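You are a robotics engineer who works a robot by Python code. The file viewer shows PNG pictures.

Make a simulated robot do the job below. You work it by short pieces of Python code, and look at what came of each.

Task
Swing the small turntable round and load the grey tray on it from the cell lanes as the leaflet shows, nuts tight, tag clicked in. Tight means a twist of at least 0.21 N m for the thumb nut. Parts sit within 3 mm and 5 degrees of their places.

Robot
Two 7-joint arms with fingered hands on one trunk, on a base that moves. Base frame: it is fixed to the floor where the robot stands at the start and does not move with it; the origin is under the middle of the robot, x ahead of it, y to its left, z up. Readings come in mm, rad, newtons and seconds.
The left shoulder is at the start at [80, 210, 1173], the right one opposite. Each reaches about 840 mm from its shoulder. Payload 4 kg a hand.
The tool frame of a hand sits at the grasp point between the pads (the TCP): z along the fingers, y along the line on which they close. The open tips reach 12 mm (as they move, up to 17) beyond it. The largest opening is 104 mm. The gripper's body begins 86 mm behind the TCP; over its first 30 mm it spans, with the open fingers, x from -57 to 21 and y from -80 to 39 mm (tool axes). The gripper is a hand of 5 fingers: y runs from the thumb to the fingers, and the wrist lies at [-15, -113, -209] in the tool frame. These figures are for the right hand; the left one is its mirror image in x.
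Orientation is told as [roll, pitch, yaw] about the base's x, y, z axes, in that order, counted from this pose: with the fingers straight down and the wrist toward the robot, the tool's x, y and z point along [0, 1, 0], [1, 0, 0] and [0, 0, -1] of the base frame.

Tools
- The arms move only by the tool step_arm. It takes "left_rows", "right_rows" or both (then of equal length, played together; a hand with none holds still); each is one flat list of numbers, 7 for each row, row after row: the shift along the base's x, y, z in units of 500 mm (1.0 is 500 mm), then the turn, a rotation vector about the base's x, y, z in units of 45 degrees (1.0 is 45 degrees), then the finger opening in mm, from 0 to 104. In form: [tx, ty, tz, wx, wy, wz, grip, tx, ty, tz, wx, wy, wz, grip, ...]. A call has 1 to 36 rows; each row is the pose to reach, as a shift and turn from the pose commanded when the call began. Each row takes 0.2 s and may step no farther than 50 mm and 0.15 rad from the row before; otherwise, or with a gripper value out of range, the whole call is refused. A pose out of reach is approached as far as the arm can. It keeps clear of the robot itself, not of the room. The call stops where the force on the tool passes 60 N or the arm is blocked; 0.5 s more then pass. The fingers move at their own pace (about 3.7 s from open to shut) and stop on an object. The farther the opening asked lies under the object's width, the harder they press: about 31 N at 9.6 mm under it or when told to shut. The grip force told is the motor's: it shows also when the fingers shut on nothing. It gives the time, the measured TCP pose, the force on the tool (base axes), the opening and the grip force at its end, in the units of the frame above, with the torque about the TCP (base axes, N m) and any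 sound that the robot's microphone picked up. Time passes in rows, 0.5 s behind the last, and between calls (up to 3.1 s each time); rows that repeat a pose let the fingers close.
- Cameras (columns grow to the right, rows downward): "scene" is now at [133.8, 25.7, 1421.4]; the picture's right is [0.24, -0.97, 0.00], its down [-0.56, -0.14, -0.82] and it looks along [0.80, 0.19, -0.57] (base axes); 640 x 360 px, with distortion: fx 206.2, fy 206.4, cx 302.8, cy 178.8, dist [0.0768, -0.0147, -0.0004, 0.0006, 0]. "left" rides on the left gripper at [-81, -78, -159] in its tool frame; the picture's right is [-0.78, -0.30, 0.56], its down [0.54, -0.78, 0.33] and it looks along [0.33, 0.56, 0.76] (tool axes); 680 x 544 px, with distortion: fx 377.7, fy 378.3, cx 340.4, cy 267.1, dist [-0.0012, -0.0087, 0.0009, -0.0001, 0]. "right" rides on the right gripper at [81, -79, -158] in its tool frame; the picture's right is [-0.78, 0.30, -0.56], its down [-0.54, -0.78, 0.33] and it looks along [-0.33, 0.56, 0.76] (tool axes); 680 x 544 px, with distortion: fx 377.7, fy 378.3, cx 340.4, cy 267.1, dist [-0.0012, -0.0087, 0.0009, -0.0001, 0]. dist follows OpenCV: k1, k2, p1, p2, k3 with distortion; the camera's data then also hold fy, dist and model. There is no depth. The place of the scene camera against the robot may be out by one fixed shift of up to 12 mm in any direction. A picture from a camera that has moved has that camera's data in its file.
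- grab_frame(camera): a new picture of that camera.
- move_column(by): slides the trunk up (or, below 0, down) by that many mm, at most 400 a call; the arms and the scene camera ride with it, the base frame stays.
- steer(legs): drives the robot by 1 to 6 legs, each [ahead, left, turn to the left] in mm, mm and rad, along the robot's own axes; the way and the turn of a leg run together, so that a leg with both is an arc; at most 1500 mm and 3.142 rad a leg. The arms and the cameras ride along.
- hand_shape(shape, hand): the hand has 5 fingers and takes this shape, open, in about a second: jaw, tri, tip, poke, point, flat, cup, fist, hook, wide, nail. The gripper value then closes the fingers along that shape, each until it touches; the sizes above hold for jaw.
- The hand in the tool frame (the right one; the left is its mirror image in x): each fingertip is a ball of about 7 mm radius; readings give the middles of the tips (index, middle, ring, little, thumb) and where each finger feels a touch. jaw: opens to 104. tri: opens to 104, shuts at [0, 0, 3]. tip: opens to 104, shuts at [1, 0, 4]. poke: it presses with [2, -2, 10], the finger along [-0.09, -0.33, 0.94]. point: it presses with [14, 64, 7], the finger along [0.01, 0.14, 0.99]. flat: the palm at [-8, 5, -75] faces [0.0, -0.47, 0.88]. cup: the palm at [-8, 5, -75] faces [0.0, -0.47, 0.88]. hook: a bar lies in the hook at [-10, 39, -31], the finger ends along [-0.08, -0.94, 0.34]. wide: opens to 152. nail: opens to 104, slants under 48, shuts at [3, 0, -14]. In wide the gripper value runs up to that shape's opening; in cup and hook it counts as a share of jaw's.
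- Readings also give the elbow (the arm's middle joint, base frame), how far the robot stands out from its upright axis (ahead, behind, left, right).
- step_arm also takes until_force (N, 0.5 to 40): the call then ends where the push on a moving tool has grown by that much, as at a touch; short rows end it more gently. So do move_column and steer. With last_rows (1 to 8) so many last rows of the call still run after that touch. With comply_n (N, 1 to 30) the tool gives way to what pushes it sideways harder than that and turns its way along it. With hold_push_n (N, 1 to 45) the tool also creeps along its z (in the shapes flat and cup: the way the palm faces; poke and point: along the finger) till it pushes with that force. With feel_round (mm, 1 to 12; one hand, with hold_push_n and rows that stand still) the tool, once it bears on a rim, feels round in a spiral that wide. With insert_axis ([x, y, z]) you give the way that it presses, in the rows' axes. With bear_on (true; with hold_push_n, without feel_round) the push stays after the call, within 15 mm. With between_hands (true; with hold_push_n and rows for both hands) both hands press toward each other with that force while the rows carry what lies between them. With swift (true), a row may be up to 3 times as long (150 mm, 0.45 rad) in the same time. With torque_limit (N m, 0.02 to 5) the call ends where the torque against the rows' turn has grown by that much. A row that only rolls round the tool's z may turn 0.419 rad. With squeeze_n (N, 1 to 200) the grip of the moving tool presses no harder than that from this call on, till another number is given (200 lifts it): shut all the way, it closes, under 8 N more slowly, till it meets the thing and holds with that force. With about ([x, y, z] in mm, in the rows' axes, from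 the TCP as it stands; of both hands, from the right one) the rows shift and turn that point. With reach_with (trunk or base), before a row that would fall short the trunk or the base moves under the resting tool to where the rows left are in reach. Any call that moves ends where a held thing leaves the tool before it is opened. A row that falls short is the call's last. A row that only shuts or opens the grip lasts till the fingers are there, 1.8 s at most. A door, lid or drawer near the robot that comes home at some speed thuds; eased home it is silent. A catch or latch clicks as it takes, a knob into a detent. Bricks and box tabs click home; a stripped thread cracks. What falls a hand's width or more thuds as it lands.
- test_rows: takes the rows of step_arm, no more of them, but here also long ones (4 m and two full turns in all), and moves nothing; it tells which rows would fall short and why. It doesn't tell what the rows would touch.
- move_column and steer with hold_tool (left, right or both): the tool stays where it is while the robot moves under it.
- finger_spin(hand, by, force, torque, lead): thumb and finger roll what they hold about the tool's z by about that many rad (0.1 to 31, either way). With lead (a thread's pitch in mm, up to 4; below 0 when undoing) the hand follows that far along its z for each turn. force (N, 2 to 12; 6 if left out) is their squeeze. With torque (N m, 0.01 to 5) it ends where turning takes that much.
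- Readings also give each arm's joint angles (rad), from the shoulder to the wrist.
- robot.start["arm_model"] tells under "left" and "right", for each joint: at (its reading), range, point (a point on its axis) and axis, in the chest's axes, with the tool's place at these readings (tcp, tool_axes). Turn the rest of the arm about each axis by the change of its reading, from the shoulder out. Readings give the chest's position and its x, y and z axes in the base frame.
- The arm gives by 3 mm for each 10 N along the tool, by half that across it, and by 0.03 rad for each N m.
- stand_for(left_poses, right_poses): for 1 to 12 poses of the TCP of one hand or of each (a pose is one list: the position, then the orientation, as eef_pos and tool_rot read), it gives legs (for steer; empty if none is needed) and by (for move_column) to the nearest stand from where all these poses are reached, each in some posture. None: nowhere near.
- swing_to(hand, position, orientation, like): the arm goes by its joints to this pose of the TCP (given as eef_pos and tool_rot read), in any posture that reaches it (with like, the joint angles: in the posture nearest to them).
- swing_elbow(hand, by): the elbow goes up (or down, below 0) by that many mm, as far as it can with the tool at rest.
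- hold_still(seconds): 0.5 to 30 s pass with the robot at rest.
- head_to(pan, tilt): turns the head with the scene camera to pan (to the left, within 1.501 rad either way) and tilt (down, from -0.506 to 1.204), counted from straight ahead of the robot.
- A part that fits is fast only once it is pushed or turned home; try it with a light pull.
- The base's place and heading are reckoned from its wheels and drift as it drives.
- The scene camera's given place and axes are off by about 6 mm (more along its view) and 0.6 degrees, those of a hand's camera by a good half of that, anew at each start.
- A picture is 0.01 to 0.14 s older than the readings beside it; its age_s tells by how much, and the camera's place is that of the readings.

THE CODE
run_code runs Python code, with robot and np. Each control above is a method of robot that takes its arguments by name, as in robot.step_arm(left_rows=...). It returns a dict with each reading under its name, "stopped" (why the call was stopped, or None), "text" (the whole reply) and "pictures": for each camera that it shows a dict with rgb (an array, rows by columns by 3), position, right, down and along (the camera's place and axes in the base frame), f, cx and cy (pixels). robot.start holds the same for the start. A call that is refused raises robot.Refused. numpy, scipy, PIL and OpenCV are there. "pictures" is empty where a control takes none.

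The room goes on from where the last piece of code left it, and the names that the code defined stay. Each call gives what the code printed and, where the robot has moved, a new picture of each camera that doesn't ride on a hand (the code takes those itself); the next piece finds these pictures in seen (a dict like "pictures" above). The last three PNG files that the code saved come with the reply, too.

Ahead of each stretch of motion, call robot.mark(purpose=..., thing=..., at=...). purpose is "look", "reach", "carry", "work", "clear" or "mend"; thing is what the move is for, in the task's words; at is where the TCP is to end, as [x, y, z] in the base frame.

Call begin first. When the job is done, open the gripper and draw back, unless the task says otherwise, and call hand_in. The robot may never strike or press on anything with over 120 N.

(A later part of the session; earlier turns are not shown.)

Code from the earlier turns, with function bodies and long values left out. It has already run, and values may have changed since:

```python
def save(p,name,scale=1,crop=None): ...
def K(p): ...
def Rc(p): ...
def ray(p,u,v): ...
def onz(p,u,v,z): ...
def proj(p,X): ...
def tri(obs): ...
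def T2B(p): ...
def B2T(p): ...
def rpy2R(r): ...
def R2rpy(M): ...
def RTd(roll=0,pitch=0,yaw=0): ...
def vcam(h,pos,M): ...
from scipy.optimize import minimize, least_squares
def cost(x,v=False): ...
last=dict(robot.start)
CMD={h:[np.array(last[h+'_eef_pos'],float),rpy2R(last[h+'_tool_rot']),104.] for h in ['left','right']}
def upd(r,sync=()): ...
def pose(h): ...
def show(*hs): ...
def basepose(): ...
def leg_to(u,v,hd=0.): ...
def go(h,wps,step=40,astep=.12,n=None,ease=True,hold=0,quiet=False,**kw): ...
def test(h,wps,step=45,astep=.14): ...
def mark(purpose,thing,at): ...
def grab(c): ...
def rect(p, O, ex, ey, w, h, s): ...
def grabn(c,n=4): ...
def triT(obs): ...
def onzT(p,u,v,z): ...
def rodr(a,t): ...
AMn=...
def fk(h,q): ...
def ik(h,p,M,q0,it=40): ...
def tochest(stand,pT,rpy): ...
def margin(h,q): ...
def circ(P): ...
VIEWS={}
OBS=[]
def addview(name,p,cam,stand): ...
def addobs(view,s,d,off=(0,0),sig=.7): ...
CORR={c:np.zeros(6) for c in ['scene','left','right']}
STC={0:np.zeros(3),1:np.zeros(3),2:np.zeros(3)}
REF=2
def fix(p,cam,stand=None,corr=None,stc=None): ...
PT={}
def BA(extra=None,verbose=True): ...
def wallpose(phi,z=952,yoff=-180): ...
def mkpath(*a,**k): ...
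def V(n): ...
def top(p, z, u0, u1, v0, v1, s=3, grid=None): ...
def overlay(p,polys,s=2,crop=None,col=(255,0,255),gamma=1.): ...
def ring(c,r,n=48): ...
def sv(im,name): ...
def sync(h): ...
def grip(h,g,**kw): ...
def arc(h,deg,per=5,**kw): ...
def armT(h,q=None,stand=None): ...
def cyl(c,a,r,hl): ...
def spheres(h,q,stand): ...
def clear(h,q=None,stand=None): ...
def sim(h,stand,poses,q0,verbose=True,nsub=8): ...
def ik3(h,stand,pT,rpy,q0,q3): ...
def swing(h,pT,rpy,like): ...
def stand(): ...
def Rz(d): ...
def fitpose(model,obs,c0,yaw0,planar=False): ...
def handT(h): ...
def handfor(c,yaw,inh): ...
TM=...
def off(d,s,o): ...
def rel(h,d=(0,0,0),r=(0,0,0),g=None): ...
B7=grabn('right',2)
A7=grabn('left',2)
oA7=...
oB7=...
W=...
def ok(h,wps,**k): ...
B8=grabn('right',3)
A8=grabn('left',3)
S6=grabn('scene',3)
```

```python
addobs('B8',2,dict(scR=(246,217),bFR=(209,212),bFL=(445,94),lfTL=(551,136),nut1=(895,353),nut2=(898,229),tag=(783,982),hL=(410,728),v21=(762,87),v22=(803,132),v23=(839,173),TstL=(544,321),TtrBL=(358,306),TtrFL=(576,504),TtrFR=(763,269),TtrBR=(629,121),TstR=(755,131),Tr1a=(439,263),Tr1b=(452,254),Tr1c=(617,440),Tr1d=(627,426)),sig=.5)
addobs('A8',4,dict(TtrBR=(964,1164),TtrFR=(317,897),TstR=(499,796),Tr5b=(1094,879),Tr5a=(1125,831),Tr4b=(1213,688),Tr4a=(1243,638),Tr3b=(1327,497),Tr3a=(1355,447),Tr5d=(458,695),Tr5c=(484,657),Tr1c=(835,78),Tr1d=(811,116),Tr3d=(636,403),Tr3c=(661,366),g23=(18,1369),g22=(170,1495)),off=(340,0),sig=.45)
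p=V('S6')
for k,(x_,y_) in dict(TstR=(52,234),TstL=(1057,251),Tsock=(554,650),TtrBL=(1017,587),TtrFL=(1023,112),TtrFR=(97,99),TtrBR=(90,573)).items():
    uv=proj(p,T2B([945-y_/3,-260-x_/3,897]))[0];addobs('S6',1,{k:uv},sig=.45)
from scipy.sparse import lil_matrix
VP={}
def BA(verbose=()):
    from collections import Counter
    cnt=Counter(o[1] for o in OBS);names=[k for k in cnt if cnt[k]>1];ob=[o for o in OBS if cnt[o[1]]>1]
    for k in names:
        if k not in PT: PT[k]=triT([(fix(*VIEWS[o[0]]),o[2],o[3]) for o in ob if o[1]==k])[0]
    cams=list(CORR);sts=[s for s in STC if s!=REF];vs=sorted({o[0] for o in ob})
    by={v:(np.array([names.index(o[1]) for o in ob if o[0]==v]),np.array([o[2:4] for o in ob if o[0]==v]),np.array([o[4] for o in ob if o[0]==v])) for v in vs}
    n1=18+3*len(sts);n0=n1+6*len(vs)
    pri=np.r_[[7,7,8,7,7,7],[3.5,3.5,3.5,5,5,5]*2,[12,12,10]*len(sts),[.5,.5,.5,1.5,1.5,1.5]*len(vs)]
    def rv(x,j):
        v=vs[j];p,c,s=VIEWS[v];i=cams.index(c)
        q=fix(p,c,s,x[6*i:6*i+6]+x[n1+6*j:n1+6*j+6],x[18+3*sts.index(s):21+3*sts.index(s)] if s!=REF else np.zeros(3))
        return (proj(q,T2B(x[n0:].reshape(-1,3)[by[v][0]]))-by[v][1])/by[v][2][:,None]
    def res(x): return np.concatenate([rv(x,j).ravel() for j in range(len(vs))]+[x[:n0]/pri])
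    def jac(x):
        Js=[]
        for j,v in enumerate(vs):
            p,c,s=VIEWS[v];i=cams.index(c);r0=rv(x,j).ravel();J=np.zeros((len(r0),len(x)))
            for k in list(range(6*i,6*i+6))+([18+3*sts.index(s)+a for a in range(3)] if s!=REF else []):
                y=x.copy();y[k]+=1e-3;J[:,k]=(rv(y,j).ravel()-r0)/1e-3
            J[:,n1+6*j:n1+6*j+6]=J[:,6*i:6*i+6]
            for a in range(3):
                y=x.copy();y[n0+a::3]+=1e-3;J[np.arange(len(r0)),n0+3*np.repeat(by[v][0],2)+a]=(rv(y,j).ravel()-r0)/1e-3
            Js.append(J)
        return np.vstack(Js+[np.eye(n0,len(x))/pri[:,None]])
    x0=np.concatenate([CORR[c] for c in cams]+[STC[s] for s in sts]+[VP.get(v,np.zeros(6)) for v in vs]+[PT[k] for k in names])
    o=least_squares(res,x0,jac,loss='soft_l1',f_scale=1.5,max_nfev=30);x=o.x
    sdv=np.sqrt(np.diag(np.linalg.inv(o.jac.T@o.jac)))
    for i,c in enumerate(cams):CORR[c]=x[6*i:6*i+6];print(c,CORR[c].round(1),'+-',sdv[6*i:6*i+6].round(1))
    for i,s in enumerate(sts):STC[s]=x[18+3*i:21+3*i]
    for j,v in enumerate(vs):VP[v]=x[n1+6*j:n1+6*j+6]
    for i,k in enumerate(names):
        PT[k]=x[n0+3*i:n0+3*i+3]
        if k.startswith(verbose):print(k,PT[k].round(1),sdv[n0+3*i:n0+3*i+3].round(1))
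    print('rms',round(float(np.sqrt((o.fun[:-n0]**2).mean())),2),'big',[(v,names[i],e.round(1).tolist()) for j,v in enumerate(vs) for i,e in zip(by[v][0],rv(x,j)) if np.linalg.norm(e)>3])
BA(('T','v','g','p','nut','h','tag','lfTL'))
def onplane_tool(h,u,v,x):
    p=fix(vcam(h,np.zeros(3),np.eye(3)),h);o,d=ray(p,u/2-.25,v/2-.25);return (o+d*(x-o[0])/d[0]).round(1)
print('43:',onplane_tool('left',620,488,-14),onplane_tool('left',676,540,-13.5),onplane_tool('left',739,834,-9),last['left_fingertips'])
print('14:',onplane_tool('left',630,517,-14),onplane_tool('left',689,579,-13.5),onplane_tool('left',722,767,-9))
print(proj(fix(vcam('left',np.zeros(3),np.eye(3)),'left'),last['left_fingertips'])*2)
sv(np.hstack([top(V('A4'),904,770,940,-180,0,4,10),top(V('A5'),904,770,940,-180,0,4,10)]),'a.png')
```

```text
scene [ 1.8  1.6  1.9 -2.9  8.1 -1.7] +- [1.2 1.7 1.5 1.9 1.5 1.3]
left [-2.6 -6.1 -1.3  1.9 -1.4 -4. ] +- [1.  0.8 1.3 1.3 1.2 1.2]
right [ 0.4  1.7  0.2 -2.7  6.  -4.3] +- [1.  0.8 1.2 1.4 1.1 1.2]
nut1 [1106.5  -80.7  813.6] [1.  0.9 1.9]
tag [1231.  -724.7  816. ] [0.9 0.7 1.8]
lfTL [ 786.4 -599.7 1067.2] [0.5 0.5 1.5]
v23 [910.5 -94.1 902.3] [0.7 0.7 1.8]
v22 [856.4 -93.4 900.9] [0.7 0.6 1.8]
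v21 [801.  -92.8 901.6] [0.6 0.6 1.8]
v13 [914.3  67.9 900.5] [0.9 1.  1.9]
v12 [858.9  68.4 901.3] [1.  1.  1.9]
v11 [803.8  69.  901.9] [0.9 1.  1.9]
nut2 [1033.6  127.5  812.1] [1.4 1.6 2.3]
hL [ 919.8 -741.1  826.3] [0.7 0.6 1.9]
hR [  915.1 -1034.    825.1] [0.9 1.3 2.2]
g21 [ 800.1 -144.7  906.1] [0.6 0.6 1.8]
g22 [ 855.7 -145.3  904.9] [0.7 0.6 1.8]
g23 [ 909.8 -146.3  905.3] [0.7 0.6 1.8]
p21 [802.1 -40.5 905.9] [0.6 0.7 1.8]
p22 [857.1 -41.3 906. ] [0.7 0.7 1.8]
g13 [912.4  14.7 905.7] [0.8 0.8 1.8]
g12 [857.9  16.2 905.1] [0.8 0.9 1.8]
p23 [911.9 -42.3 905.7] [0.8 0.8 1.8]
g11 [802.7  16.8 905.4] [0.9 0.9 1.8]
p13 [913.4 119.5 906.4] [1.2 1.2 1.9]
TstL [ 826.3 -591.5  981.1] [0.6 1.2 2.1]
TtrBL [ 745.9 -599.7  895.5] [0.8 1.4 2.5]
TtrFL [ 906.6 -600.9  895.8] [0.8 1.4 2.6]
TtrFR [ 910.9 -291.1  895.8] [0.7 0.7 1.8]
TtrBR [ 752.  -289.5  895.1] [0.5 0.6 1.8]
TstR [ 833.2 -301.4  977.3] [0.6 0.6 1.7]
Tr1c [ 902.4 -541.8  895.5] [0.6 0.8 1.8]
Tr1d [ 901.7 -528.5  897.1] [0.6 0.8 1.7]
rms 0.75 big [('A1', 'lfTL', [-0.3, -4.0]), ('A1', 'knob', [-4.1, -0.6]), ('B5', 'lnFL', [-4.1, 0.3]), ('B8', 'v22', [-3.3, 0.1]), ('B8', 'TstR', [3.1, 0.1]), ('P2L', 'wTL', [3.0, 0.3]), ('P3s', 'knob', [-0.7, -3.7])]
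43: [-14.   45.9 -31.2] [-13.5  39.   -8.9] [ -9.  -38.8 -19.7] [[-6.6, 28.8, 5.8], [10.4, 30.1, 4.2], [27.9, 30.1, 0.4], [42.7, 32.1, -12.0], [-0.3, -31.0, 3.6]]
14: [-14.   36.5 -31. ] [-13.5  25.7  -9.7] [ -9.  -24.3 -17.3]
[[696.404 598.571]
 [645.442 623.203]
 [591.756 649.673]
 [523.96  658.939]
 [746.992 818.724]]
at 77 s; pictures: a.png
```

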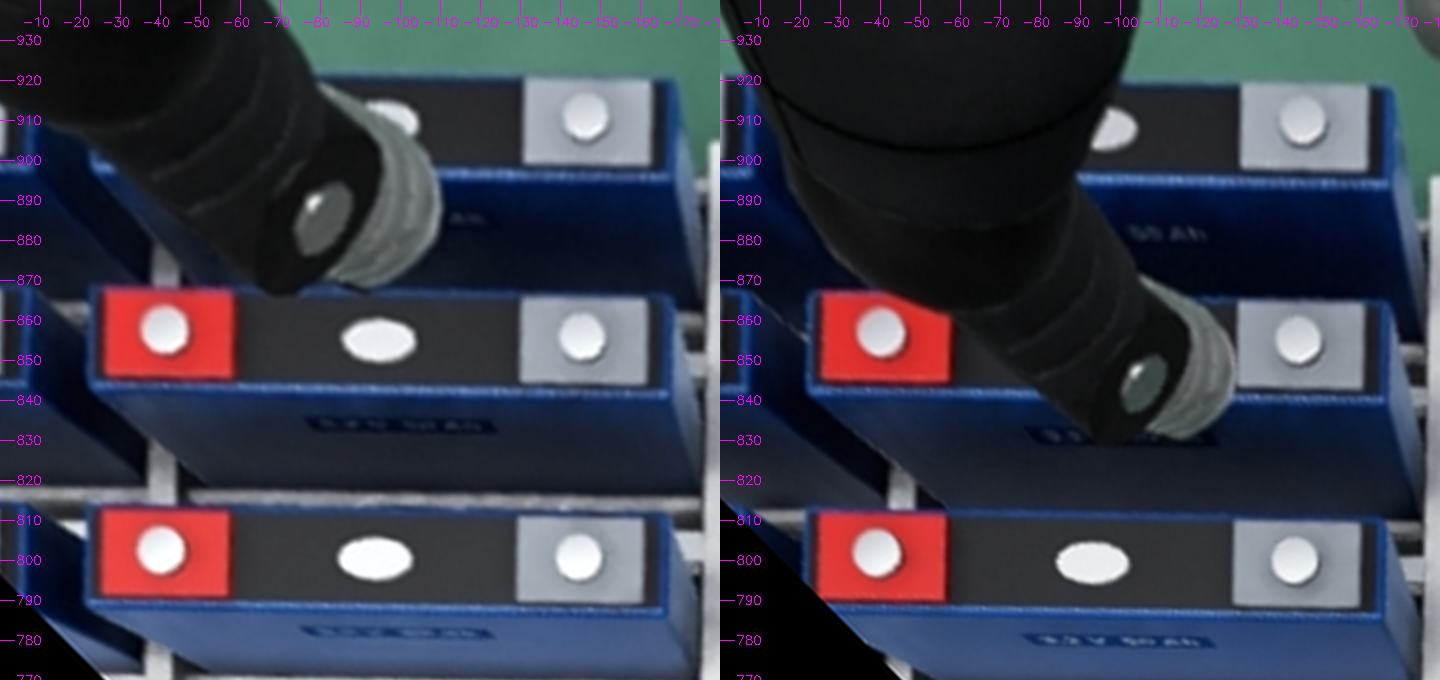

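```python
def obsof(view,pre): return {o[1][len(pre):]:o[2:4] for o in OBS if o[0]==view and o[1].startswith(pre)}
def VV(n): p,c,s=VIEWS[n];return fix(p,c,s,CORR[c]+VP.get(n,0))
for vs in (['A8'],['B8'],['S6'],['A8','B8','S6']):
    x,e=fitpose(TM,[(VV(n),1,obsof(n,'T')) for n in vs],[830,-446,864.5],179,planar=.5);print(vs,x,e)
TC=x[:3].copy();TY=x[5]-180
def slot(i): return TC[:2]+(Rz(TY)@[0,44.2*(3.5-i),0])[:2]
CELL={k:(PT['v'+k][:2]) for k in ['11','12','13','21','22','23']}
plan=[('21',-181,1),('11',-181,2),('12',-1,3),('13',-1,4),('22',-181,5),('23',-181,6)]
ST=stand()
q0,e=ik3('left',ST,(801,-106,950),(0,0,-181),[0.199,0.853,-1.466,1.412,1.447,-1.787,-1.911],-1.7);print(q0,e);q=q0
for k,yw,i in plan:
    c=CELL[k];s=slot(i);print(k)
    q=sim('left',ST,[((*c,950),(0,0,yw)),((*c,898),(0,0,yw)),((*c,1010),(0,0,yw)),((*s,1085),(0,0,-91)),((*s,954),(0,0,-91)),((*s,1020),(0,0,-91))],q)[-1]
qa=np.array(last['left_joint angles'])
for t in np.linspace(0,1,7):
    x,M,pts,_=armT('left',qa+t*(q0-qa),ST);print(x.round(0),pts[3].round(0))
```

```text
['A8'] [ 830.443 -447.903  862.59    -0.001    0.002  179.041] 0.8292742643826837
['B8'] [ 829.105 -443.481  863.278    0.038    0.002  178.983] 1.11107329753438
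['S6'] [ 829.749 -445.926  863.74    -0.001   -0.002  179.093] 0.3028939996185272
['A8', 'B8', 'S6'] [ 829.419 -446.2    865.175    0.041   -0.022  178.989] 0.9916703524951741
[ 1.238  1.1   -1.753  1.587  1.367 -2.006 -2.68 ] 2.8674908489966993e-06
21
[801. -93. 950.] [   0    0 -181] err 0.000 m 0.00 [ 1.26  1.11 -1.76  1.57  1.36 -2.   -2.72] elb [ 647.   23. 1200.] wr [ 914. -110. 1159.] (436, 'hand')
[801. -93. 898.] [   0    0 -181] err 0.000 m 0.11 [ 1.24  1.04 -1.83  1.46  1.28 -1.89 -2.78] elb [ 650.   13. 1182.] wr [ 914. -110. 1107.] (444, 'upper')
[ 801.  -93. 1010.] [   0    0 -181] err 0.001 m 0.00 [ 1.25  1.32 -1.75  1.66  1.59 -2.01 -2.65] elb [ 657.   41. 1257.] wr [ 914. -110. 1219.] (444, 'upper')
[ 831. -336. 1085.] [  0   0 -91] err 0.001 m 0.49 [ 1.12  1.19 -1.49  2.07  1.67 -1.31 -0.68] elb [ 685.   18. 1215.] wr [ 848. -222. 1294.] (239, 'hand')
[ 831. -336.  954.] [  0   0 -91] err 0.000 m 0.63 [ 1.24  0.96 -1.86  1.9   1.41 -1.11 -0.93] elb [ 646.    0. 1161.] wr [ 848. -223. 1163.] (227, 'hand')
[ 831. -336. 1020.] [  0   0 -91] err 0.001 m 0.55 [ 1.19  1.06 -1.69  2.02  1.51 -1.22 -0.8 ] elb [ 663.   10. 1185.] wr [ 848. -223. 1229.] (227, 'hand')
11
[804.  69. 950.] [   0    0 -181] err 0.393 m 0.00 [ 1.33  1.69 -2.29  1.26  1.86 -1.52 -3.  ] elb [ 639.   50. 1379.] wr [ 875.   89. 1197.] (277, 'hand')
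[804.  69. 898.] [   0    0 -181] err 0.425 m 0.00 [ 1.26  1.61 -2.4   1.17  1.85 -1.41 -3.  ] elb [ 662.   47. 1356.] wr [ 878.   90. 1151.] (444, 'upper')
[ 804.   69. 1010.] [   0    0 -181] err 0.417 m 0.00 [ 1.52  1.44 -1.7   1.32  1.44 -2.   -3.  ] elb [ 579.   58. 1291.] wr [ 874.   89. 1246.] (444, 'upper')
[ 831. -380. 1085.] [  0   0 -91] err 0.001 m 0.49 [ 0.96  1.3  -1.56  2.07  1.66 -1.14 -0.53] elb [ 732.    7. 1250.] wr [ 848. -267. 1294.] (197, 'hand')
[ 831. -380.  954.] [  0   0 -91] err 0.000 m 0.64 [ 1.03  1.07 -1.92  1.9   1.4  -0.93 -0.74] elb [ 704.   -4. 1190.] wr [ 848. -267. 1163.] (184, 'hand')
[ 831. -380. 1020.] [  0   0 -91] err 0.001 m 0.55 [ 1.    1.18 -1.76  2.02  1.5  -1.03 -0.63] elb [ 716.    4. 1218.] wr [ 847. -267. 1229.] (184, 'hand')
12
[859.  68. 950.] [ 0  0 -1] err 0.000 m 0.02 [ 1.85  1.44 -2.07  1.54  1.78 -0.47 -0.51] elb [ 483.   43. 1300.] wr [ 746.   85. 1159.] (239, 'hand')
[859.  68. 898.] [ 0  0 -1] err 0.000 m 0.04 [ 1.83  1.31 -2.11  1.43  1.76 -0.42 -0.6 ] elb [ 492.   39. 1262.] wr [ 746.   85. 1107.] (444, 'upper')
[ 859.   68. 1010.] [ 0  0 -1] err 0.000 m 0.00 [ 1.87  1.61 -2.02  1.63  1.89 -0.52 -0.48] elb [ 478.   41. 1348.] wr [ 746.   85. 1219.] (444, 'upper')
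[ 830. -424. 1085.] [  0   0 -91] err 0.001 m 0.42 [ 0.73  1.75 -1.83  2.05  1.91 -0.66 -0.47] elb [ 788.  -31. 1387.] wr [ 847. -311. 1294.] (157, 'hand')
[ 830. -424.  954.] [  0   0 -91] err 0.000 m 0.38 [ 0.63  1.49 -2.19  1.88  1.6  -0.4  -0.48] elb [ 816.  -54. 1316.] wr [ 847. -311. 1163.] (140, 'hand')
[ 830. -424. 1020.] [  0   0 -91] err 0.001 m 0.53 [ 0.67  1.63 -2.03  1.99  1.74 -0.51 -0.47] elb [ 804.  -42. 1356.] wr [ 847. -311. 1229.] (140, 'hand')
13
[914.  68. 950.] [ 0  0 -1] err 0.001 m 0.26 [ 1.6   1.54 -2.19  1.42  2.01 -0.35 -0.51] elb [ 556.   59. 1332.] wr [ 801.   85. 1159.] (203, 'hand')
[914.  68. 898.] [ 0  0 -1] err 0.000 m 0.28 [ 1.58  1.4  -2.21  1.31  1.99 -0.31 -0.59] elb [ 563.   57. 1289.] wr [ 801.   85. 1107.] (444, 'upper')
[ 914.   68. 1010.] [ 0  0 -1] err 0.000 m 0.23 [ 1.64  1.69 -2.12  1.52  2.06 -0.42 -0.46] elb [ 545.   55. 1374.] wr [ 801.   85. 1219.] (444, 'upper')
[ 829. -468. 1085.] [  0   0 -91] err 0.001 m 0.33 [ 0.53  1.83 -1.9   2.    1.91 -0.55 -0.33] elb [ 820.  -80. 1413.] wr [ 846. -355. 1294.] (120, 'hand')
[ 829. -468.  954.] [  0   0 -91] err 0.000 m 0.30 [ 0.38  1.59 -2.27  1.83  1.54 -0.26 -0.21] elb [ 854. -117. 1347.] wr [ 846. -355. 1163.] (97, 'hand')
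[ 829. -468. 1020.] [  0   0 -91] err 0.001 m 0.44 [ 0.45  1.73 -2.1   1.94  1.73 -0.38 -0.28] elb [ 839.  -99. 1386.] wr [ 846. -355. 1229.] (97, 'hand')
22
[856. -93. 950.] [   0    0 -181] err 0.001 m 0.20 [ 0.95  1.49 -2.12  1.35  1.86 -1.63 -2.8 ] elb [ 744.   11. 1317.] wr [ 970. -110. 1159.] (144, 'hand')
[856. -93. 898.] [   0    0 -181] err 0.000 m 0.16 [ 0.9   1.38 -2.17  1.23  1.8  -1.56 -2.84] elb [ 753.    1. 1283.] wr [ 969. -110. 1107.] (444, 'upper')
[ 856.  -93. 1010.] [   0    0 -181] err 0.000 m 0.22 [ 0.99  1.62 -2.04  1.44  1.94 -1.72 -2.78] elb [ 733.   17. 1354.] wr [ 970. -110. 1219.] (444, 'upper')
[ 828. -512. 1085.] [  0   0 -91] err 0.001 m 0.19 [ 0.3   1.97 -2.03  1.92  2.05 -0.39 -0.3 ] elb [ 836. -145. 1455.] wr [ 845. -399. 1294.] (88, 'hand')
[ 828. -512.  954.] [  0   0 -91] err 0.000 m 0.06 [ 0.01  1.79 -2.51  1.76  1.84  0.03 -0.16] elb [ 870. -228. 1409.] wr [ 845. -399. 1163.] (56, 'hand')
[ 828. -512. 1020.] [  0   0 -91] err 0.001 m 0.29 [ 0.18  1.87 -2.25  1.87  1.89 -0.2  -0.22] elb [ 856. -176. 1430.] wr [ 845. -399. 1229.] (56, 'hand')
23
[911. -94. 950.] [   0    0 -181] err 0.001 m 0.10 [ 0.79  1.46 -2.09  1.09  1.89 -1.69 -2.9 ] elb [ 780.  -17. 1307.] wr [1024. -111. 1159.] (108, 'hand')
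[911. -94. 898.] [   0    0 -181] err 0.000 m 0.06 [ 0.75  1.35 -2.13  0.97  1.85 -1.62 -2.94] elb [ 787.  -29. 1274.] wr [1024. -111. 1107.] (444, 'upper')
[ 911.  -94. 1010.] [   0    0 -181] err 0.001 m 0.14 [ 0.84  1.59 -2.03  1.19  1.95 -1.78 -2.86] elb [ 770.   -8. 1343.] wr [1023. -111. 1219.] (444, 'upper')
[ 827. -557. 1085.] [  0   0 -91] err 0.001 m 0.17 [ 0.12  1.99 -2.08  1.83  2.06 -0.37 -0.2 ] elb [ 846. -193. 1460.] wr [ 844. -443. 1294.] (68, 'hand')
[ 827. -557.  954.] [  0   0 -91] err 0.000 m 0.04 [-0.15  1.79 -2.53  1.68  1.88  0.03 -0.07] elb [ 867. -274. 1411.] wr [ 844. -443. 1163.] (22, 'hand')
[ 827. -557. 1020.] [  0   0 -91] err 0.001 m 0.28 [ 0.01  1.89 -2.29  1.78  1.92 -0.19 -0.12] elb [ 861. -225. 1435.] wr [ 844. -443. 1229.] (22, 'hand')
[ 794. -178. 1065.] [ 548. -194. 1033.]
[ 797. -178. 1039.] [ 544. -147. 1045.]
[ 799. -175. 1013.] [ 550. -101. 1064.]
[ 800. -168.  989.] [ 565.  -59. 1089.]
[ 799. -155.  968.] [ 589.  -24. 1120.]
[ 798. -134.  954.] [ 618.    3. 1156.]
[ 801. -106.  950.] [ 652.   20. 1196.]
at 77 s; pictures: none, as the robot has not moved
```

```python
for sc in(.99,.995,1.):
    x,e=fitpose({k:np.array(v)*sc for k,v in TM.items()},[(VV(n),1,obsof(n,'T')) for n in ['A8','B8','S6']],[830,-446,866],179,planar=.01);print(sc,x,e)
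TC=np.array([829.6,-446.0,866]);TY=-1.0
def slot(i): return TC[:2]+(Rz(TY)@[0,44.0*(3.5-i),0])[:2]
plan=[('11',-1,1,89),('21',-181,2,-91),('12',-1,3,-91),('13',-1,4,-91),('22',-181,5,-91),('23',-181,6,-91)]
q=last['left_joint angles']
for k,yw,i,y2 in plan[:3]:
    c=CELL[k];s=slot(i);print(k)
    W=[((*c,950),(0,0,yw)),((*c,898),(0,0,yw)),((*c,1010),(0,0,yw)),((*s,1085),(0,0,y2)),((*s,954),(0,0,y2)),((*s,1020),(0,0,y2))]
    if k=='11':test('left',W[:3]);test('left',W[:5],step=49)
    if k=='21':W=[((*(c+slot(1))/2,1020),(0,0,-45))]+W
    q=sim('left',ST,W,q)[-1]
```

```text
0.99 [ 829.202 -445.897  865.658    0.025    0.003  179.019] 0.8787264852540616
0.995 [ 829.327 -446.062  865.396    0.03    -0.009  179.009] 0.8689205723276242
1.0 [ 829.414 -446.189  865.209    0.04    -0.022  178.99 ] 0.9919723665685722
11
15 every row is in reach
left fingertips at the last pose, as now bent (base frame): [[778.0, 303.0, 1003.0], [774.0, 320.0, 1004.0], [770.0, 336.0, 1008.0], [767.0, 351.0, 1020.0], [720.0, 293.0, 1005.0]]
36 left hand would fall short: row 24 (row 24: joint 6 at its end (1 is at the shoulder); short by 9.0 mm and 0.017 rad; another posture of the arm reaches the last pose; with reach_with the robot looks for a place from which the rows are in reach)
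left fingertips at the last pose, as now bent (base frame): [[891.0, -49.0, 947.0], [875.0, -52.0, 948.0], [858.0, -57.0, 952.0], [843.0, -59.0, 964.0], [902.0, -107.0, 949.0]]
[804.  69. 950.] [ 0  0 -1] err 0.002 m 0.04 [ 1.83  0.38 -0.73  1.62  0.81 -1.55 -0.96] elb [ 544. -150. 1044.] wr [ 691.   86. 1159.] (358, 'elbow')
[804.  69. 898.] [ 0  0 -1] err 0.000 m 0.03 [ 1.84  0.31 -0.75  1.51  0.78 -1.43 -1.08] elb [ 548. -169. 1038.] wr [ 691.   86. 1107.] (403, 'elbow')
[ 804.   69. 1010.] [ 0  0 -1] err 0.000 m 0.08 [ 1.79  0.49 -0.7   1.72  0.88 -1.67 -0.82] elb [ 541. -118. 1056.] wr [ 691.   86. 1219.] (408, 'elbow')
[ 832. -336. 1085.] [ 0  0 89] err 0.001 m 0.00 [ 1.6  -0.86 -2.03  1.9  -1.65 -2.01  1.21] elb [ 566. -462. 1125.] wr [ 814. -449. 1294.] (182, 'fore')
[ 832. -336.  954.] [ 0  0 89] err 0.000 m 0.14 [ 1.39 -0.6  -1.71  1.75 -1.28 -1.87  1.58] elb [ 530. -401. 1079.] wr [ 814. -449. 1163.] (117, 'wrist')
[ 832. -336. 1020.] [ 0  0 89] err 0.001 m 0.05 [ 1.49 -0.71 -1.87  1.85 -1.44 -1.96  1.4 ] elb [ 545. -429. 1096.] wr [ 814. -449. 1229.] (122, 'wrist')
21
[ 816. -214. 1020.] [  0   0 -45] err 0.001 m 0.01 [ 0.74 -0.   -0.12  2.24  0.71 -2.   -1.02] elb [ 564. -252. 1028.] wr [ 747. -124. 1229.] (175, 'wrist')
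[801. -93. 950.] [   0    0 -181] err 0.000 m 0.01 [ 1.26  1.13 -1.77  1.57  1.37 -1.99 -2.72] elb [ 649.   24. 1203.] wr [ 914. -110. 1159.] (362, 'hand')
[801. -93. 898.] [   0    0 -181] err 0.000 m 0.12 [ 1.24  1.05 -1.84  1.46  1.29 -1.89 -2.78] elb [ 651.   14. 1184.] wr [ 914. -110. 1107.] (444, 'upper')
[ 801.  -93. 1010.] [   0    0 -181] err 0.001 m 0.00 [ 1.25  1.32 -1.75  1.66  1.59 -2.01 -2.65] elb [ 657.   41. 1257.] wr [ 914. -110. 1219.] (444, 'upper')
[ 831. -380. 1085.] [  0   0 -91] err 0.001 m 0.49 [ 0.96  1.19 -1.49  2.07  1.59 -1.25 -0.53] elb [ 726.   -3. 1216.] wr [ 848. -267. 1294.] (197, 'hand')
[ 831. -380.  954.] [  0   0 -91] err 0.000 m 0.66 [ 1.07  0.95 -1.86  1.9   1.33 -1.04 -0.77] elb [ 685.  -14. 1160.] wr [ 848. -267. 1163.] (184, 'hand')
[ 831. -380. 1020.] [  0   0 -91] err 0.001 m 0.55 [ 1.02  1.06 -1.69  2.02  1.43 -1.15 -0.64] elb [ 703.   -7. 1184.] wr [ 848. -267. 1229.] (183, 'hand')
12
[859.  68. 950.] [ 0  0 -1] err 0.000 m 0.03 [ 1.84  1.47 -2.1   1.54  1.83 -0.44 -0.53] elb [ 488.   45. 1308.] wr [ 746.   85. 1159.] (239, 'hand')
[859.  68. 898.] [ 0  0 -1] err 0.000 m 0.05 [ 1.81  1.34 -2.14  1.43  1.81 -0.39 -0.61] elb [ 496.   42. 1269.] wr [ 746.   85. 1107.] (444, 'upper')
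[ 859.   68. 1010.] [ 0  0 -1] err 0.000 m 0.00 [ 1.87  1.61 -2.02  1.63  1.89 -0.52 -0.48] elb [ 478.   41. 1348.] wr [ 746.   85. 1219.] (444, 'upper')
[ 830. -424. 1085.] [  0   0 -91] err 0.001 m 0.42 [ 0.73  1.75 -1.83  2.05  1.91 -0.66 -0.47] elb [ 788.  -31. 1387.] wr [ 847. -311. 1294.] (158, 'hand')
[ 830. -424.  954.] [  0   0 -91] err 0.000 m 0.38 [ 0.63  1.49 -2.19  1.88  1.6  -0.4  -0.48] elb [ 815.  -54. 1316.] wr [ 847. -311. 1163.] (140, 'hand')
[ 830. -424. 1020.] [  0   0 -91] err 0.001 m 0.53 [ 0.68  1.63 -2.03  1.99  1.74 -0.51 -0.47] elb [ 804.  -42. 1356.] wr [ 847. -311. 1229.] (140, 'hand')
at 77 s; pictures: scene
```

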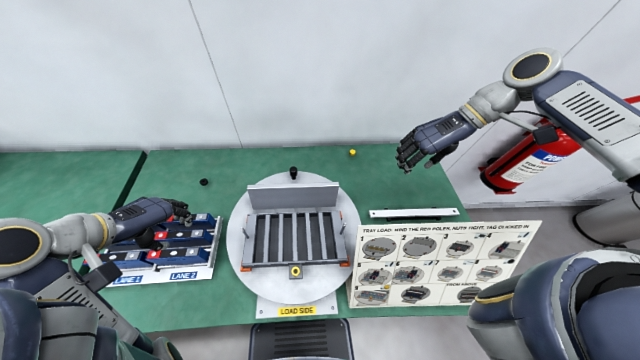

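```python
ST=(499,-447,1430,-.5)
def scan(h,ST,pT,rpy,n=60):
    rng=np.random.default_rng(0);rg=AMn[h]['rg'];out=[]
    for i in range(n):
        q,e=ik(h,*tochest(ST,pT,rpy),rng.uniform(rg[:,0],rg[:,1]),60)
        if e<2e-3:out.append((margin(h,q),q))
    out.sort(key=lambda a:-a[0])
    for m,q in out[:4]:print('  m %.2f'%m,q.round(2),armT(h,q,ST)[2][3].round(0))
for z in(898,1005):print(z);scan('left',ST,(804,69,z),(0,0,-181))
q=last['left_joint angles']
for k,yw,i,y2 in plan:
    c=CELL[k];s=slot(i);print(k)
    W=[((*c,950),(0,0,yw)),((*c,898),(0,0,yw)),((*c,1005),(0,0,yw)),((*s,1078),(0,0,y2)),((*s,954),(0,0,y2)),((*s,1020),(0,0,y2))]
    if k=='21':W=[((*(c+slot(1))/2,1020),(0,0,-45))]+W
    q=sim('left',ST,W,q)[-1]
```

```text
898
  m 0.67 [ 0.3   0.99  1.83  0.7  -1.94 -1.33  2.24] [ 829. -185. 1270.]
  m 0.67 [ 0.3   0.99  1.82  0.7   1.21  1.33 -0.9 ] [ 829. -185. 1270.]
  m 0.67 [ 0.3   1.    1.86  0.7   1.17  1.32 -0.9 ] [ 831. -183. 1274.]
  m 0.66 [ 0.31  1.02  1.9   0.7   1.11  1.3  -0.89] [ 834. -180. 1279.]
1005
  m 0.62 [ 0.14  1.21  1.86  1.08  1.14  1.39 -1.13] [ 864. -220. 1330.]
  m 0.62 [ 0.14  1.2   1.85  1.08  1.15  1.39 -1.13] [ 863. -221. 1329.]
  m 0.59 [ 0.13  1.18  1.81  1.08 -1.95 -1.42  2.  ] [ 860. -223. 1321.]
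  m 0.59 [ 0.13  1.17  1.8   1.08 -1.94 -1.42  2.  ] [ 859. -224. 1319.]
11
[804.  69. 950.] [ 0  0 -1] err 0.007 m 0.05 [ 1.81  0.26 -0.71  1.38  0.76 -1.32 -1.2 ] elb [ 554. -181. 1137.] wr [ 691.   86. 1159.] (345, 'elbow')
[804.  69. 898.] [ 0  0 -1] err 0.000 m 0.08 [ 1.79  0.26 -0.71  1.21  0.8  -1.18 -1.31] elb [ 556. -181. 1137.] wr [ 691.   86. 1107.] (411, 'elbow')
[ 804.   69. 1005.] [ 0  0 -1] err 0.000 m 0.05 [ 1.81  0.3  -0.7   1.53  0.76 -1.45 -1.08] elb [ 552. -170. 1139.] wr [ 691.   86. 1214.] (411, 'elbow')
[ 832. -336. 1078.] [ 0  0 89] err 0.001 m 0.00 [ 1.43 -1.15 -1.35  1.78 -1.76 -1.39  1.51] elb [ 521. -508. 1311.] wr [ 814. -449. 1287.] (205, 'wrist')
[ 832. -336.  954.] [ 0  0 89] err 0.000 m 0.21 [ 1.45 -0.94 -1.16  1.49 -1.61 -1.23  1.74] elb [ 532. -482. 1261.] wr [ 814. -449. 1163.] (117, 'wrist')
[ 832. -336. 1020.] [ 0  0 89] err 0.001 m 0.10 [ 1.43 -1.05 -1.24  1.67 -1.67 -1.31  1.61] elb [ 523. -497. 1287.] wr [ 814. -449. 1229.] (121, 'wrist')
21
[ 816. -214. 1020.] [  0   0 -45] err 0.001 m 0.40 [ 0.35 -0.23  0.22  2.02  0.68 -1.61 -1.25] elb [ 500. -272. 1143.] wr [ 747. -124. 1229.] (175, 'wrist')
[801. -93. 950.] [   0    0 -181] err 0.001 m 0.04 [ 1.25  0.77 -1.67  1.32  0.93 -1.96 -2.93] elb [ 629.  -33. 1217.] wr [ 914. -110. 1159.] (344, 'elbow')
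[801. -93. 898.] [   0    0 -181] err 0.000 m 0.01 [ 1.19  0.72 -1.69  1.15  0.89 -1.82 -2.99] elb [ 638.  -46. 1207.] wr [ 914. -110. 1107.] (445, 'wrist')
[ 801.  -93. 1005.] [   0    0 -181] err 0.000 m 0.00 [ 1.27  0.94 -1.72  1.47  1.15 -2.01 -2.81] elb [ 637.   -0. 1256.] wr [ 914. -110. 1214.] (446, 'wrist')
[ 831. -380. 1078.] [  0   0 -91] err 0.000 m 0.42 [ 1.11  0.44 -1.47  1.95  1.02 -1.58 -0.93] elb [ 621. -116. 1159.] wr [ 848. -267. 1287.] (195, 'hand')
[ 831. -380.  954.] [  0   0 -91] err 0.000 m 0.44 [ 1.43  0.32 -1.84  1.64  0.92 -1.32 -1.24] elb [ 577. -137. 1148.] wr [ 848. -267. 1163.] (184, 'hand')
[ 831. -380. 1020.] [  0   0 -91] err 0.001 m 0.52 [ 1.31  0.34 -1.67  1.82  0.93 -1.49 -1.1 ] elb [ 590. -135. 1148.] wr [ 848. -267. 1229.] (184, 'hand')
12
[859.  68. 950.] [ 0  0 -1] err 0.001 m 0.04 [ 1.83  1.14 -2.08  1.3   1.72 -0.43 -0.71] elb [ 496.   25. 1315.] wr [ 746.   85. 1159.] (239, 'hand')
[859.  68. 898.] [ 0  0 -1] err 0.001 m 0.07 [ 1.8   0.99 -2.04  1.12  1.77 -0.43 -0.91] elb [ 507.    7. 1273.] wr [ 746.   85. 1107.] (506, 'upper')
[ 859.   68. 1005.] [ 0  0 -1] err 0.000 m 0.02 [ 1.85  1.29 -2.07  1.45  1.7  -0.46 -0.56] elb [ 486.   37. 1357.] wr [ 746.   85. 1214.] (506, 'upper')
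[ 830. -424. 1078.] [  0   0 -91] err 0.001 m 0.63 [ 0.79  1.23 -1.93  1.92  1.41 -0.78 -0.49] elb [ 770.  -25. 1338.] wr [ 847. -311. 1287.] (155, 'hand')
[ 830. -424.  954.] [  0   0 -91] err 0.000 m 0.43 [ 0.77  1.   -2.13  1.62  1.35 -0.58 -0.72] elb [ 756.  -48. 1278.] wr [ 847. -311. 1163.] (140, 'hand')
[ 830. -424. 1020.] [  0   0 -91] err 0.001 m 0.52 [ 0.79  1.12 -2.04  1.8   1.35 -0.68 -0.57] elb [ 764.  -33. 1309.] wr [ 847. -311. 1229.] (140, 'hand')
13
[914.  68. 950.] [ 0  0 -1] err 0.001 m 0.24 [ 1.62  1.16 -2.06  1.18  1.76 -0.4  -0.63] elb [ 551.   39. 1320.] wr [ 801.   85. 1159.] (203, 'hand')
[914.  68. 898.] [ 0  0 -1] err 0.001 m 0.28 [ 1.59  1.   -1.99  1.    1.81 -0.4  -0.84] elb [ 561.   18. 1275.] wr [ 801.   85. 1107.] (506, 'upper')
[ 914.   68. 1005.] [ 0  0 -1] err 0.000 m 0.22 [ 1.65  1.32 -2.07  1.33  1.74 -0.42 -0.48] elb [ 543.   52. 1364.] wr [ 801.   85. 1214.] (506, 'upper')
[ 829. -468. 1078.] [  0   0 -91] err 0.001 m 0.63 [ 0.59  1.28 -1.94  1.87  1.36 -0.7  -0.3 ] elb [ 812.  -63. 1353.] wr [ 846. -355. 1287.] (117, 'hand')
[ 829. -468.  954.] [  0   0 -91] err 0.000 m 0.44 [ 0.56  1.04 -2.13  1.58  1.3  -0.49 -0.5 ] elb [ 798.  -86. 1290.] wr [ 846. -355. 1163.] (98, 'hand')
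[ 829. -468. 1020.] [  0   0 -91] err 0.001 m 0.52 [ 0.58  1.17 -2.04  1.75  1.3  -0.6  -0.37] elb [ 806.  -72. 1323.] wr [ 846. -355. 1229.] (98, 'hand')
22
[856. -93. 950.] [   0    0 -181] err 0.001 m 0.12 [ 0.85  1.27 -2.22  1.1   1.78 -1.48 -2.89] elb [ 763.  -12. 1354.] wr [ 970. -110. 1159.] (144, 'hand')
[856. -93. 898.] [   0    0 -181] err 0.000 m 0.04 [ 0.78  1.14 -2.24  0.91  1.75 -1.43 -2.96] elb [ 769.  -33. 1318.] wr [ 969. -110. 1107.] (450, 'hand')
[ 856.  -93. 1005.] [   0    0 -181] err 0.000 m 0.17 [ 0.9   1.4  -2.18  1.25  1.82 -1.55 -2.83] elb [ 754.    3. 1391.] wr [ 970. -110. 1214.] (449, 'hand')
[ 828. -512. 1078.] [  0   0 -91] err 0.001 m 0.46 [ 0.3   1.54 -2.11  1.8   1.44 -0.41 -0.05] elb [ 863. -136. 1432.] wr [ 845. -399. 1287.] (84, 'hand')
[ 828. -512.  954.] [  0   0 -91] err 0.000 m 0.28 [ 0.22  1.25 -2.28  1.51  1.29 -0.23 -0.12] elb [ 860. -163. 1349.] wr [ 845. -399. 1163.] (57, 'hand')
[ 828. -512. 1020.] [  0   0 -91] err 0.001 m 0.36 [ 0.27  1.4  -2.2   1.69  1.32 -0.33 -0.05] elb [ 864. -147. 1392.] wr [ 845. -399. 1229.] (57, 'hand')
23
[911. -94. 950.] [   0    0 -181] err 0.001 m 0.00 [ 0.68  1.23 -2.16  0.82  1.83 -1.56 -3.  ] elb [ 794.  -46. 1343.] wr [1024. -111. 1159.] (109, 'hand')
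[911. -94. 898.] [   0    0 -181] err 0.093 m 0.00 [ 0.66  1.11 -2.14  0.66  1.76 -1.51 -3.  ] elb [ 789.  -60. 1309.] wr [1015. -102. 1114.] (456, 'hand')
[ 911.  -94. 1005.] [   0    0 -181] err 0.054 m 0.09 [ 0.81  1.24 -1.9   0.99  1.61 -1.76 -2.91] elb [ 767.  -20. 1341.] wr [1024. -111. 1214.] (457, 'hand')
[ 828. -556. 1078.] [  0   0 -91] err 0.001 m 0.85 [ 0.31  1.05 -1.68  1.71  1.15 -0.91 -0.18] elb [ 825. -143. 1285.] wr [ 845. -443. 1287.] (62, 'hand')
[ 828. -556.  954.] [  0   0 -91] err 0.000 m 0.73 [ 0.29  0.85 -1.83  1.43  1.1  -0.66 -0.38] elb [ 796. -156. 1238.] wr [ 845. -443. 1163.] (23, 'hand')
[ 828. -556. 1020.] [  0   0 -91] err 0.000 m 0.80 [ 0.31  0.95 -1.77  1.6   1.1  -0.79 -0.26] elb [ 811. -146. 1261.] wr [ 845. -443. 1229.] (22, 'hand')
at 77 s; pictures: none, as the robot has not moved
```

```python
ST=stand();c=CELL['11']+[.35,20];s=slot(1)+[-20,.35]
W=[((*c,950),(0,0,-1)),((*c,898),(0,0,-1)),((*c,1008),(0,0,-1)),((795,-200,1010),(0,0,3)),((785,-328,1008),(0,0,45)),((*s,995),(0,0,89)),((*s,954),(0,0,89)),((*s,1020),(0,0,89))]
test('left',W[:6],step=49);test('left',W[:7],step=49)
sim('left',ST,W,last['left_joint angles']);print()
c2=CELL['21'];W2=[((840,-220,1020),(0,0,-45)),((*c2,950),(0,0,-181)),((*c2,898),(0,0,-181)),((*c2,1008),(0,0,-181))]
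q0,e=ik3('left',ST,*W[0],[1.85,1.44,-2.07,1.54,1.78,-0.47,-0.51],-2.2);print(q0,e)
sim('left',ST,W+W2,q0);
```

```text
36 left hand would fall short: row 23, 24, 25, 26, 27, 28, 29, 30, 31, 32, 33, 34, 35, 36 (row 23: the arm would meet the robot's body; short by 25.0 mm and 0.105 rad; another posture of the arm reaches the last pose; with reach_with the robot looks for a place from which the rows are in reach)
left fingertips at the last pose, as now bent (base frame): [[872.0, -54.0, 988.0], [855.0, -58.0, 989.0], [839.0, -63.0, 993.0], [824.0, -65.0, 1005.0], [883.0, -113.0, 990.0]]
36 left hand would fall short: row 22, 23, 24, 25, 26, 27, 28, 29, 30, 31, 32, 33, 34, 35, 36 (row 22: the arm would meet the robot's body; short by 22.0 mm and 0.087 rad; another posture of the arm reaches the last pose; with reach_with the robot looks for a place from which the rows are in reach)
left fingertips at the last pose, as now bent (base frame): [[872.0, -54.0, 947.0], [855.0, -58.0, 948.0], [839.0, -63.0, 952.0], [824.0, -65.0, 964.0], [883.0, -113.0, 949.0]]
[804.  89. 950.] [ 0  0 -1] err 0.000 m 0.06 [ 1.81  0.44 -0.72  1.55  0.85 -1.53 -0.98] elb [ 542. -132. 1051.] wr [ 691.  106. 1159.] (364, 'elbow')
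[804.  89. 898.] [ 0  0 -1] err 0.000 m 0.05 [ 1.82  0.38 -0.74  1.44  0.82 -1.41 -1.09] elb [ 545. -149. 1044.] wr [ 691.  106. 1107.] (424, 'elbow')
[ 804.   89. 1008.] [ 0  0 -1] err 0.000 m 0.09 [ 1.78  0.54 -0.69  1.64  0.91 -1.64 -0.84] elb [ 540. -104. 1064.] wr [ 691.  106. 1217.] (428, 'elbow')
[ 795 -200 1010] [0 0 3] err 0.000 m 0.08 [ 1.6  -0.72 -0.75  2.48  0.07 -1.54 -1.  ] elb [ 571. -449. 1112.] wr [ 681. -191. 1219.] (193, 'elbow')
[ 785 -328 1008] [ 0  0 45] err 0.001 m 0.00 [ 0.93 -1.15 -1.17  2.25 -1.44 -1.06  0.79] elb [ 398. -450. 1212.] wr [ 694. -398. 1217.] (163, 'cam')
[ 812. -336.  995.] [ 0  0 89] err 0.000 m 0.00 [ 1.35 -1.15 -1.38  1.87 -1.76 -1.45  1.48] elb [ 499. -504. 1209.] wr [ 794. -449. 1204.] (140, 'wrist')
[ 812. -336.  954.] [ 0  0 89] err 0.000 m 0.07 [ 1.34 -1.09 -1.29  1.8  -1.68 -1.39  1.56] elb [ 499. -497. 1193.] wr [ 794. -449. 1163.] (115, 'wrist')
[ 812. -336. 1020.] [ 0  0 89] err 0.001 m 0.00 [ 1.35 -1.15 -1.46  1.91 -1.78 -1.52  1.43] elb [ 500. -504. 1208.] wr [ 794. -449. 1229.] (120, 'wrist')

[ 1.862  1.652 -2.333  1.547  2.569 -0.321 -1.172] 0.0001695900151837777
[804.  89. 950.] [ 0  0 -1] err 0.000 m 0.01 [ 1.86  1.65 -2.33  1.55  2.57 -0.32 -1.17] elb [ 483.   41. 1366.] wr [ 691.  106. 1159.] (444, 'upper')
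[804.  89. 898.] [ 0  0 -1] err 0.000 m 0.02 [ 1.85  1.5  -2.36  1.44  2.53 -0.3  -1.24] elb [ 487.   45. 1320.] wr [ 691.  106. 1107.] (444, 'upper')
[ 804.   89. 1008.] [ 0  0 -1] err 0.000 m 0.00 [ 1.87  1.84 -2.32  1.64  2.73 -0.37 -1.2 ] elb [ 485.   29. 1422.] wr [ 691.  106. 1217.] (444, 'upper')
[ 795 -200 1010] [0 0 3] err 0.133 m 0.00 [ 1.62  1.79 -2.57  2.46  2.86  0.68 -1.22] elb [ 558.   48. 1411.] wr [ 661. -157. 1216.] (348, 'cam')
[ 785 -328 1008] [ 0  0 45] err 0.193 m 0.00 [ 1.69  0.19 -2.57  2.24  2.55  2.01 -1.76] elb [ 562. -168. 1037.] wr [ 706. -375. 1201.] (171, 'cam')
[ 812. -336.  995.] [ 0  0 89] err 0.301 m 0.02 [ 1.36 -0.61 -1.79  1.87  1.8   1.99 -1.65] elb [ 525. -400. 1079.] wr [ 794. -449. 1204.] (140, 'wrist')
[ 812. -336.  954.] [ 0  0 89] err 0.000 m 0.08 [ 1.28 -0.55 -1.69  1.8   1.91  1.93 -1.52] elb [ 517. -381. 1070.] wr [ 795. -449. 1163.] (115, 'wrist')
[ 812. -336. 1020.] [ 0  0 89] err 0.001 m 0.00 [ 1.41 -0.67 -1.85  1.91  1.71  2.01 -1.73] elb [ 531. -416. 1089.] wr [ 795. -449. 1229.] (120, 'wrist')
[ 840 -220 1020] [  0   0 -45] err 0.514 m 0.00 [-0.85 -0.91  0.21  2.51  2.86  0.94 -3.  ] elb [ 415.  -55. 1159.] wr [ 635. -257. 1191.] (176, 'wrist')
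[801. -93. 950.] [   0    0 -181] err 0.680 m 0.00 [-1.87 -1.11  1.39  1.58  1.35 -2.01 -2.73] elb [ 643.   23. 1198.] wr [ 911. -108. 1160.] (252, 'hand')
[801. -93. 898.] [   0    0 -181] err 0.009 m 0.00 [-1.87 -0.92  1.43  1.46  1.12 -2.01 -2.83] elb [ 634.   -5. 1150.] wr [ 913. -109. 1107.] (444, 'upper')
[ 801.  -93. 1008.] [   0    0 -181] err 0.131 m 0.00 [-1.87 -1.15  1.42  1.67  1.42 -2.01 -2.64] elb [ 644.   28. 1209.] wr [ 906. -119. 1189.] (435, 'hand')
at 77 s; pictures: scene
```

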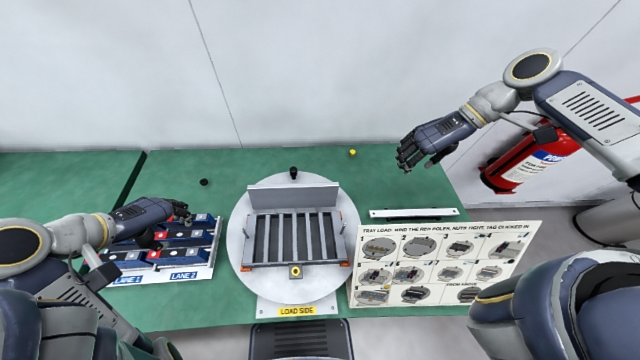

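```python
ST=(459,-277,1328,-.5)
plan=[('21',-181,1),('22',-181,2),('23',-1,3),('13',-1,4),('11',-181,5),('12',-181,6)]
q=last['left_joint angles']
for k,yw,i in plan:
    c=CELL[k];s=slot(i);print(k)
    q=sim('left',ST,[((*c,950),(0,0,yw)),((*c,898),(0,0,yw)),((*c,1008),(0,0,yw)),((*s,1080),(0,0,-91)),((*s,954),(0,0,-91)),((*s,1020),(0,0,-91))],q)[-1]
print(sim('right',ST,[pose('right')],last['right_joint angles']))
```

```text
21
[801. -93. 950.] [   0    0 -181] err 0.001 m 0.01 [ 0.74  0.96 -1.56  1.5   1.43 -2.   -2.29] elb [ 710.  111. 1157.] wr [ 914. -110. 1159.] (447, 'hand')
[801. -93. 898.] [   0    0 -181] err 0.000 m 0.11 [ 0.73  0.9  -1.63  1.39  1.34 -1.9  -2.38] elb [ 704.  102. 1143.] wr [ 914. -110. 1107.] (447, 'hand')
[ 801.  -93. 1008.] [   0    0 -181] err 0.001 m 0.00 [ 0.74  1.13 -1.56  1.59  1.65 -2.01 -2.19] elb [ 730.  128. 1202.] wr [ 914. -110. 1217.] (447, 'hand')
[ 832. -336. 1080.] [  0   0 -91] err 0.000 m 0.74 [ 0.41  1.11 -1.33  1.78  1.35 -1.27 -0.33] elb [ 779.   52. 1191.] wr [ 848. -223. 1289.] (237, 'hand')
[ 832. -336.  954.] [  0   0 -91] err 0.000 m 0.93 [ 0.49  0.87 -1.55  1.63  1.18 -1.05 -0.53] elb [ 735.   54. 1135.] wr [ 848. -223. 1163.] (227, 'hand')
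[ 832. -336. 1020.] [  0   0 -91] err 0.000 m 0.83 [ 0.45  0.98 -1.44  1.73  1.26 -1.17 -0.42] elb [ 757.   55. 1161.] wr [ 848. -223. 1229.] (227, 'hand')
22
[856. -93. 950.] [   0    0 -181] err 0.001 m 0.14 [ 0.59  1.16 -1.65  1.25  1.62 -1.87 -2.41] elb [ 760.   99. 1211.] wr [ 970. -110. 1159.] (259, 'hand')
[856. -93. 898.] [   0    0 -181] err 0.000 m 0.23 [ 0.55  1.08 -1.7   1.14  1.56 -1.78 -2.49] elb [ 758.   86. 1191.] wr [ 969. -110. 1107.] (451, 'hand')
[ 856.  -93. 1008.] [   0    0 -181] err 0.000 m 0.04 [ 0.61  1.25 -1.58  1.34  1.71 -1.97 -2.33] elb [ 764.  109. 1234.] wr [ 970. -110. 1217.] (449, 'hand')
[ 831. -380. 1080.] [  0   0 -91] err 0.001 m 0.87 [ 0.28  1.25 -1.43  1.69  1.41 -1.11 -0.23] elb [ 809.   26. 1232.] wr [ 848. -267. 1289.] (196, 'hand')
[ 831. -380.  954.] [  0   0 -91] err 0.000 m 0.93 [ 0.31  1.01 -1.63  1.55  1.25 -0.9  -0.39] elb [ 779.   26. 1172.] wr [ 848. -267. 1163.] (184, 'hand')
[ 831. -380. 1020.] [  0   0 -91] err 0.000 m 0.92 [ 0.3   1.13 -1.53  1.65  1.32 -1.01 -0.3 ] elb [ 795.   28. 1202.] wr [ 848. -267. 1229.] (184, 'hand')
23
[911. -94. 950.] [ 0  0 -1] err 0.000 m 0.62 [ 1.24  0.78 -1.83  1.93  0.29 -1.19  0.82] elb [ 594.  140. 1119.] wr [ 797.  -77. 1159.] (221, 'hand')
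[911. -94. 898.] [ 0  0 -1] err 0.000 m 0.57 [ 1.29  0.72 -1.95  1.81  0.19 -1.05  0.85] elb [ 581.  131. 1108.] wr [ 797.  -77. 1107.] (402, 'cam')
[ 911.  -94. 1008.] [ 0  0 -1] err 0.000 m 0.53 [ 1.16  0.86 -1.66  2.04  0.42 -1.36  0.81] elb [ 616.  148. 1134.] wr [ 797.  -77. 1217.] (402, 'cam')
[ 830. -424. 1080.] [  0   0 -91] err 0.000 m 0.87 [ 0.12  1.22 -1.36  1.59  1.34 -1.14 -0.2 ] elb [ 817.  -19. 1222.] wr [ 847. -311. 1289.] (156, 'hand')
[ 830. -424.  954.] [  0   0 -91] err 0.000 m 1.04 [ 0.14  0.99 -1.53  1.44  1.2  -0.92 -0.35] elb [ 786.  -16. 1163.] wr [ 847. -311. 1163.] (140, 'hand')
[ 830. -424. 1020.] [  0   0 -91] err 0.000 m 0.97 [ 0.13  1.1  -1.45  1.54  1.26 -1.04 -0.26] elb [ 803.  -16. 1192.] wr [ 847. -311. 1229.] (140, 'hand')
13
[914.  68. 950.] [ 0  0 -1] err 0.001 m 0.25 [ 1.62  0.91 -1.74  1.78  0.73 -0.94  0.27] elb [ 513.  169. 1147.] wr [ 801.   85. 1159.] (203, 'hand')
[914.  68. 898.] [ 0  0 -1] err 0.000 m 0.23 [ 1.63  0.83 -1.83  1.66  0.66 -0.82  0.23] elb [ 509.  154. 1129.] wr [ 801.   85. 1107.] (564, 'cam')
[ 914.   68. 1008.] [ 0  0 -1] err 0.000 m 0.29 [ 1.58  1.01 -1.62  1.88  0.84 -1.07  0.31] elb [ 522.  186. 1170.] wr [ 801.   85. 1217.] (564, 'cam')
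[ 829. -468. 1080.] [  0   0 -91] err 0.001 m 0.89 [-0.03  1.24 -1.34  1.46  1.32 -1.11 -0.17] elb [ 824.  -61. 1229.] wr [ 846. -355. 1289.] (118, 'hand')
[ 829. -468.  954.] [  0   0 -91] err 0.000 m 1.08 [-0.03  1.02 -1.48  1.32  1.21 -0.89 -0.31] elb [ 796.  -58. 1171.] wr [ 846. -355. 1163.] (98, 'hand')
[ 829. -468. 1020.] [  0   0 -91] err 0.000 m 1.00 [-0.02  1.13 -1.42  1.41  1.25 -1.01 -0.23] elb [ 812.  -58. 1200.] wr [ 846. -355. 1229.] (98, 'hand')
11
[804.  69. 950.] [   0    0 -181] err 0.001 m 0.13 [ 1.07  1.25 -1.83  1.41  1.54 -1.88 -2.72] elb [ 663.  191. 1239.] wr [ 917.   52. 1159.] (163, 'hand')
[804.  69. 898.] [   0    0 -181] err 0.000 m 0.22 [ 1.04  1.16 -1.89  1.3   1.47 -1.78 -2.78] elb [ 667.  180. 1216.] wr [ 917.   52. 1107.] (596, 'upper')
[ 804.   69. 1008.] [   0    0 -181] err 0.000 m 0.03 [ 1.1   1.35 -1.74  1.5   1.64 -1.98 -2.67] elb [ 660.  200. 1265.] wr [ 917.   52. 1217.] (596, 'upper')
[ 828. -512. 1080.] [  0   0 -91] err 0.001 m 0.79 [-0.16  1.37 -1.46  1.31  1.44 -0.99 -0.15] elb [ 833.  -99. 1268.] wr [ 845. -399. 1289.] (85, 'hand')
[ 828. -512.  954.] [  0   0 -91] err 0.000 m 0.99 [-0.19  1.14 -1.57  1.17  1.34 -0.77 -0.27] elb [ 813. -103. 1205.] wr [ 845. -399. 1163.] (57, 'hand')
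[ 828. -512. 1020.] [  0   0 -91] err 0.000 m 0.90 [-0.17  1.26 -1.52  1.27  1.38 -0.89 -0.19] elb [ 826.  -99. 1237.] wr [ 845. -399. 1229.] (57, 'hand')
12
[859.  68. 950.] [   0    0 -181] err 0.001 m 0.16 [ 0.89  1.3  -1.83  1.17  1.62 -1.85 -2.82] elb [ 712.  167. 1255.] wr [ 972.   51. 1159.] (126, 'hand')
[859.  68. 898.] [   0    0 -181] err 0.000 m 0.13 [ 0.84  1.21 -1.88  1.05  1.57 -1.76 -2.87] elb [ 717.  154. 1229.] wr [ 972.   51. 1107.] (596, 'upper')
[ 859.   68. 1008.] [   0    0 -181] err 0.001 m 0.06 [ 0.92  1.4  -1.76  1.26  1.7  -1.95 -2.76] elb [ 707.  177. 1283.] wr [ 972.   51. 1217.] (596, 'upper')
[ 828. -556. 1080.] [  0   0 -91] err 0.001 m 0.70 [-0.31  1.47 -1.56  1.14  1.57 -0.9  -0.17] elb [ 830. -143. 1298.] wr [ 845. -443. 1289.] (64, 'hand')
[ 828. -556.  954.] [  0   0 -91] err 0.000 m 0.92 [-0.36  1.23 -1.65  0.99  1.51 -0.7  -0.29] elb [ 813. -152. 1232.] wr [ 845. -443. 1163.] (23, 'hand')
[ 828. -556. 1020.] [  0   0 -91] err 0.000 m 0.81 [-0.32  1.36 -1.61  1.09  1.53 -0.8  -0.21] elb [ 825. -145. 1267.] wr [ 845. -443. 1229.] (22, 'hand')
[ 920. -769. 1110.] [ -0.  -0. 100.] err 0.000 m 0.07 [ 1.    1.55 -1.56  0.52  2.09 -1.94 -2.14] elb [ 679. -753. 1322.] wr [ 953. -879. 1319.] (115, 'hand')
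[array([ 1.002,  1.55 , -1.561,  0.515,  2.086, -1.937, -2.136])]
at 77 s; pictures: none, as the robot has not moved
```

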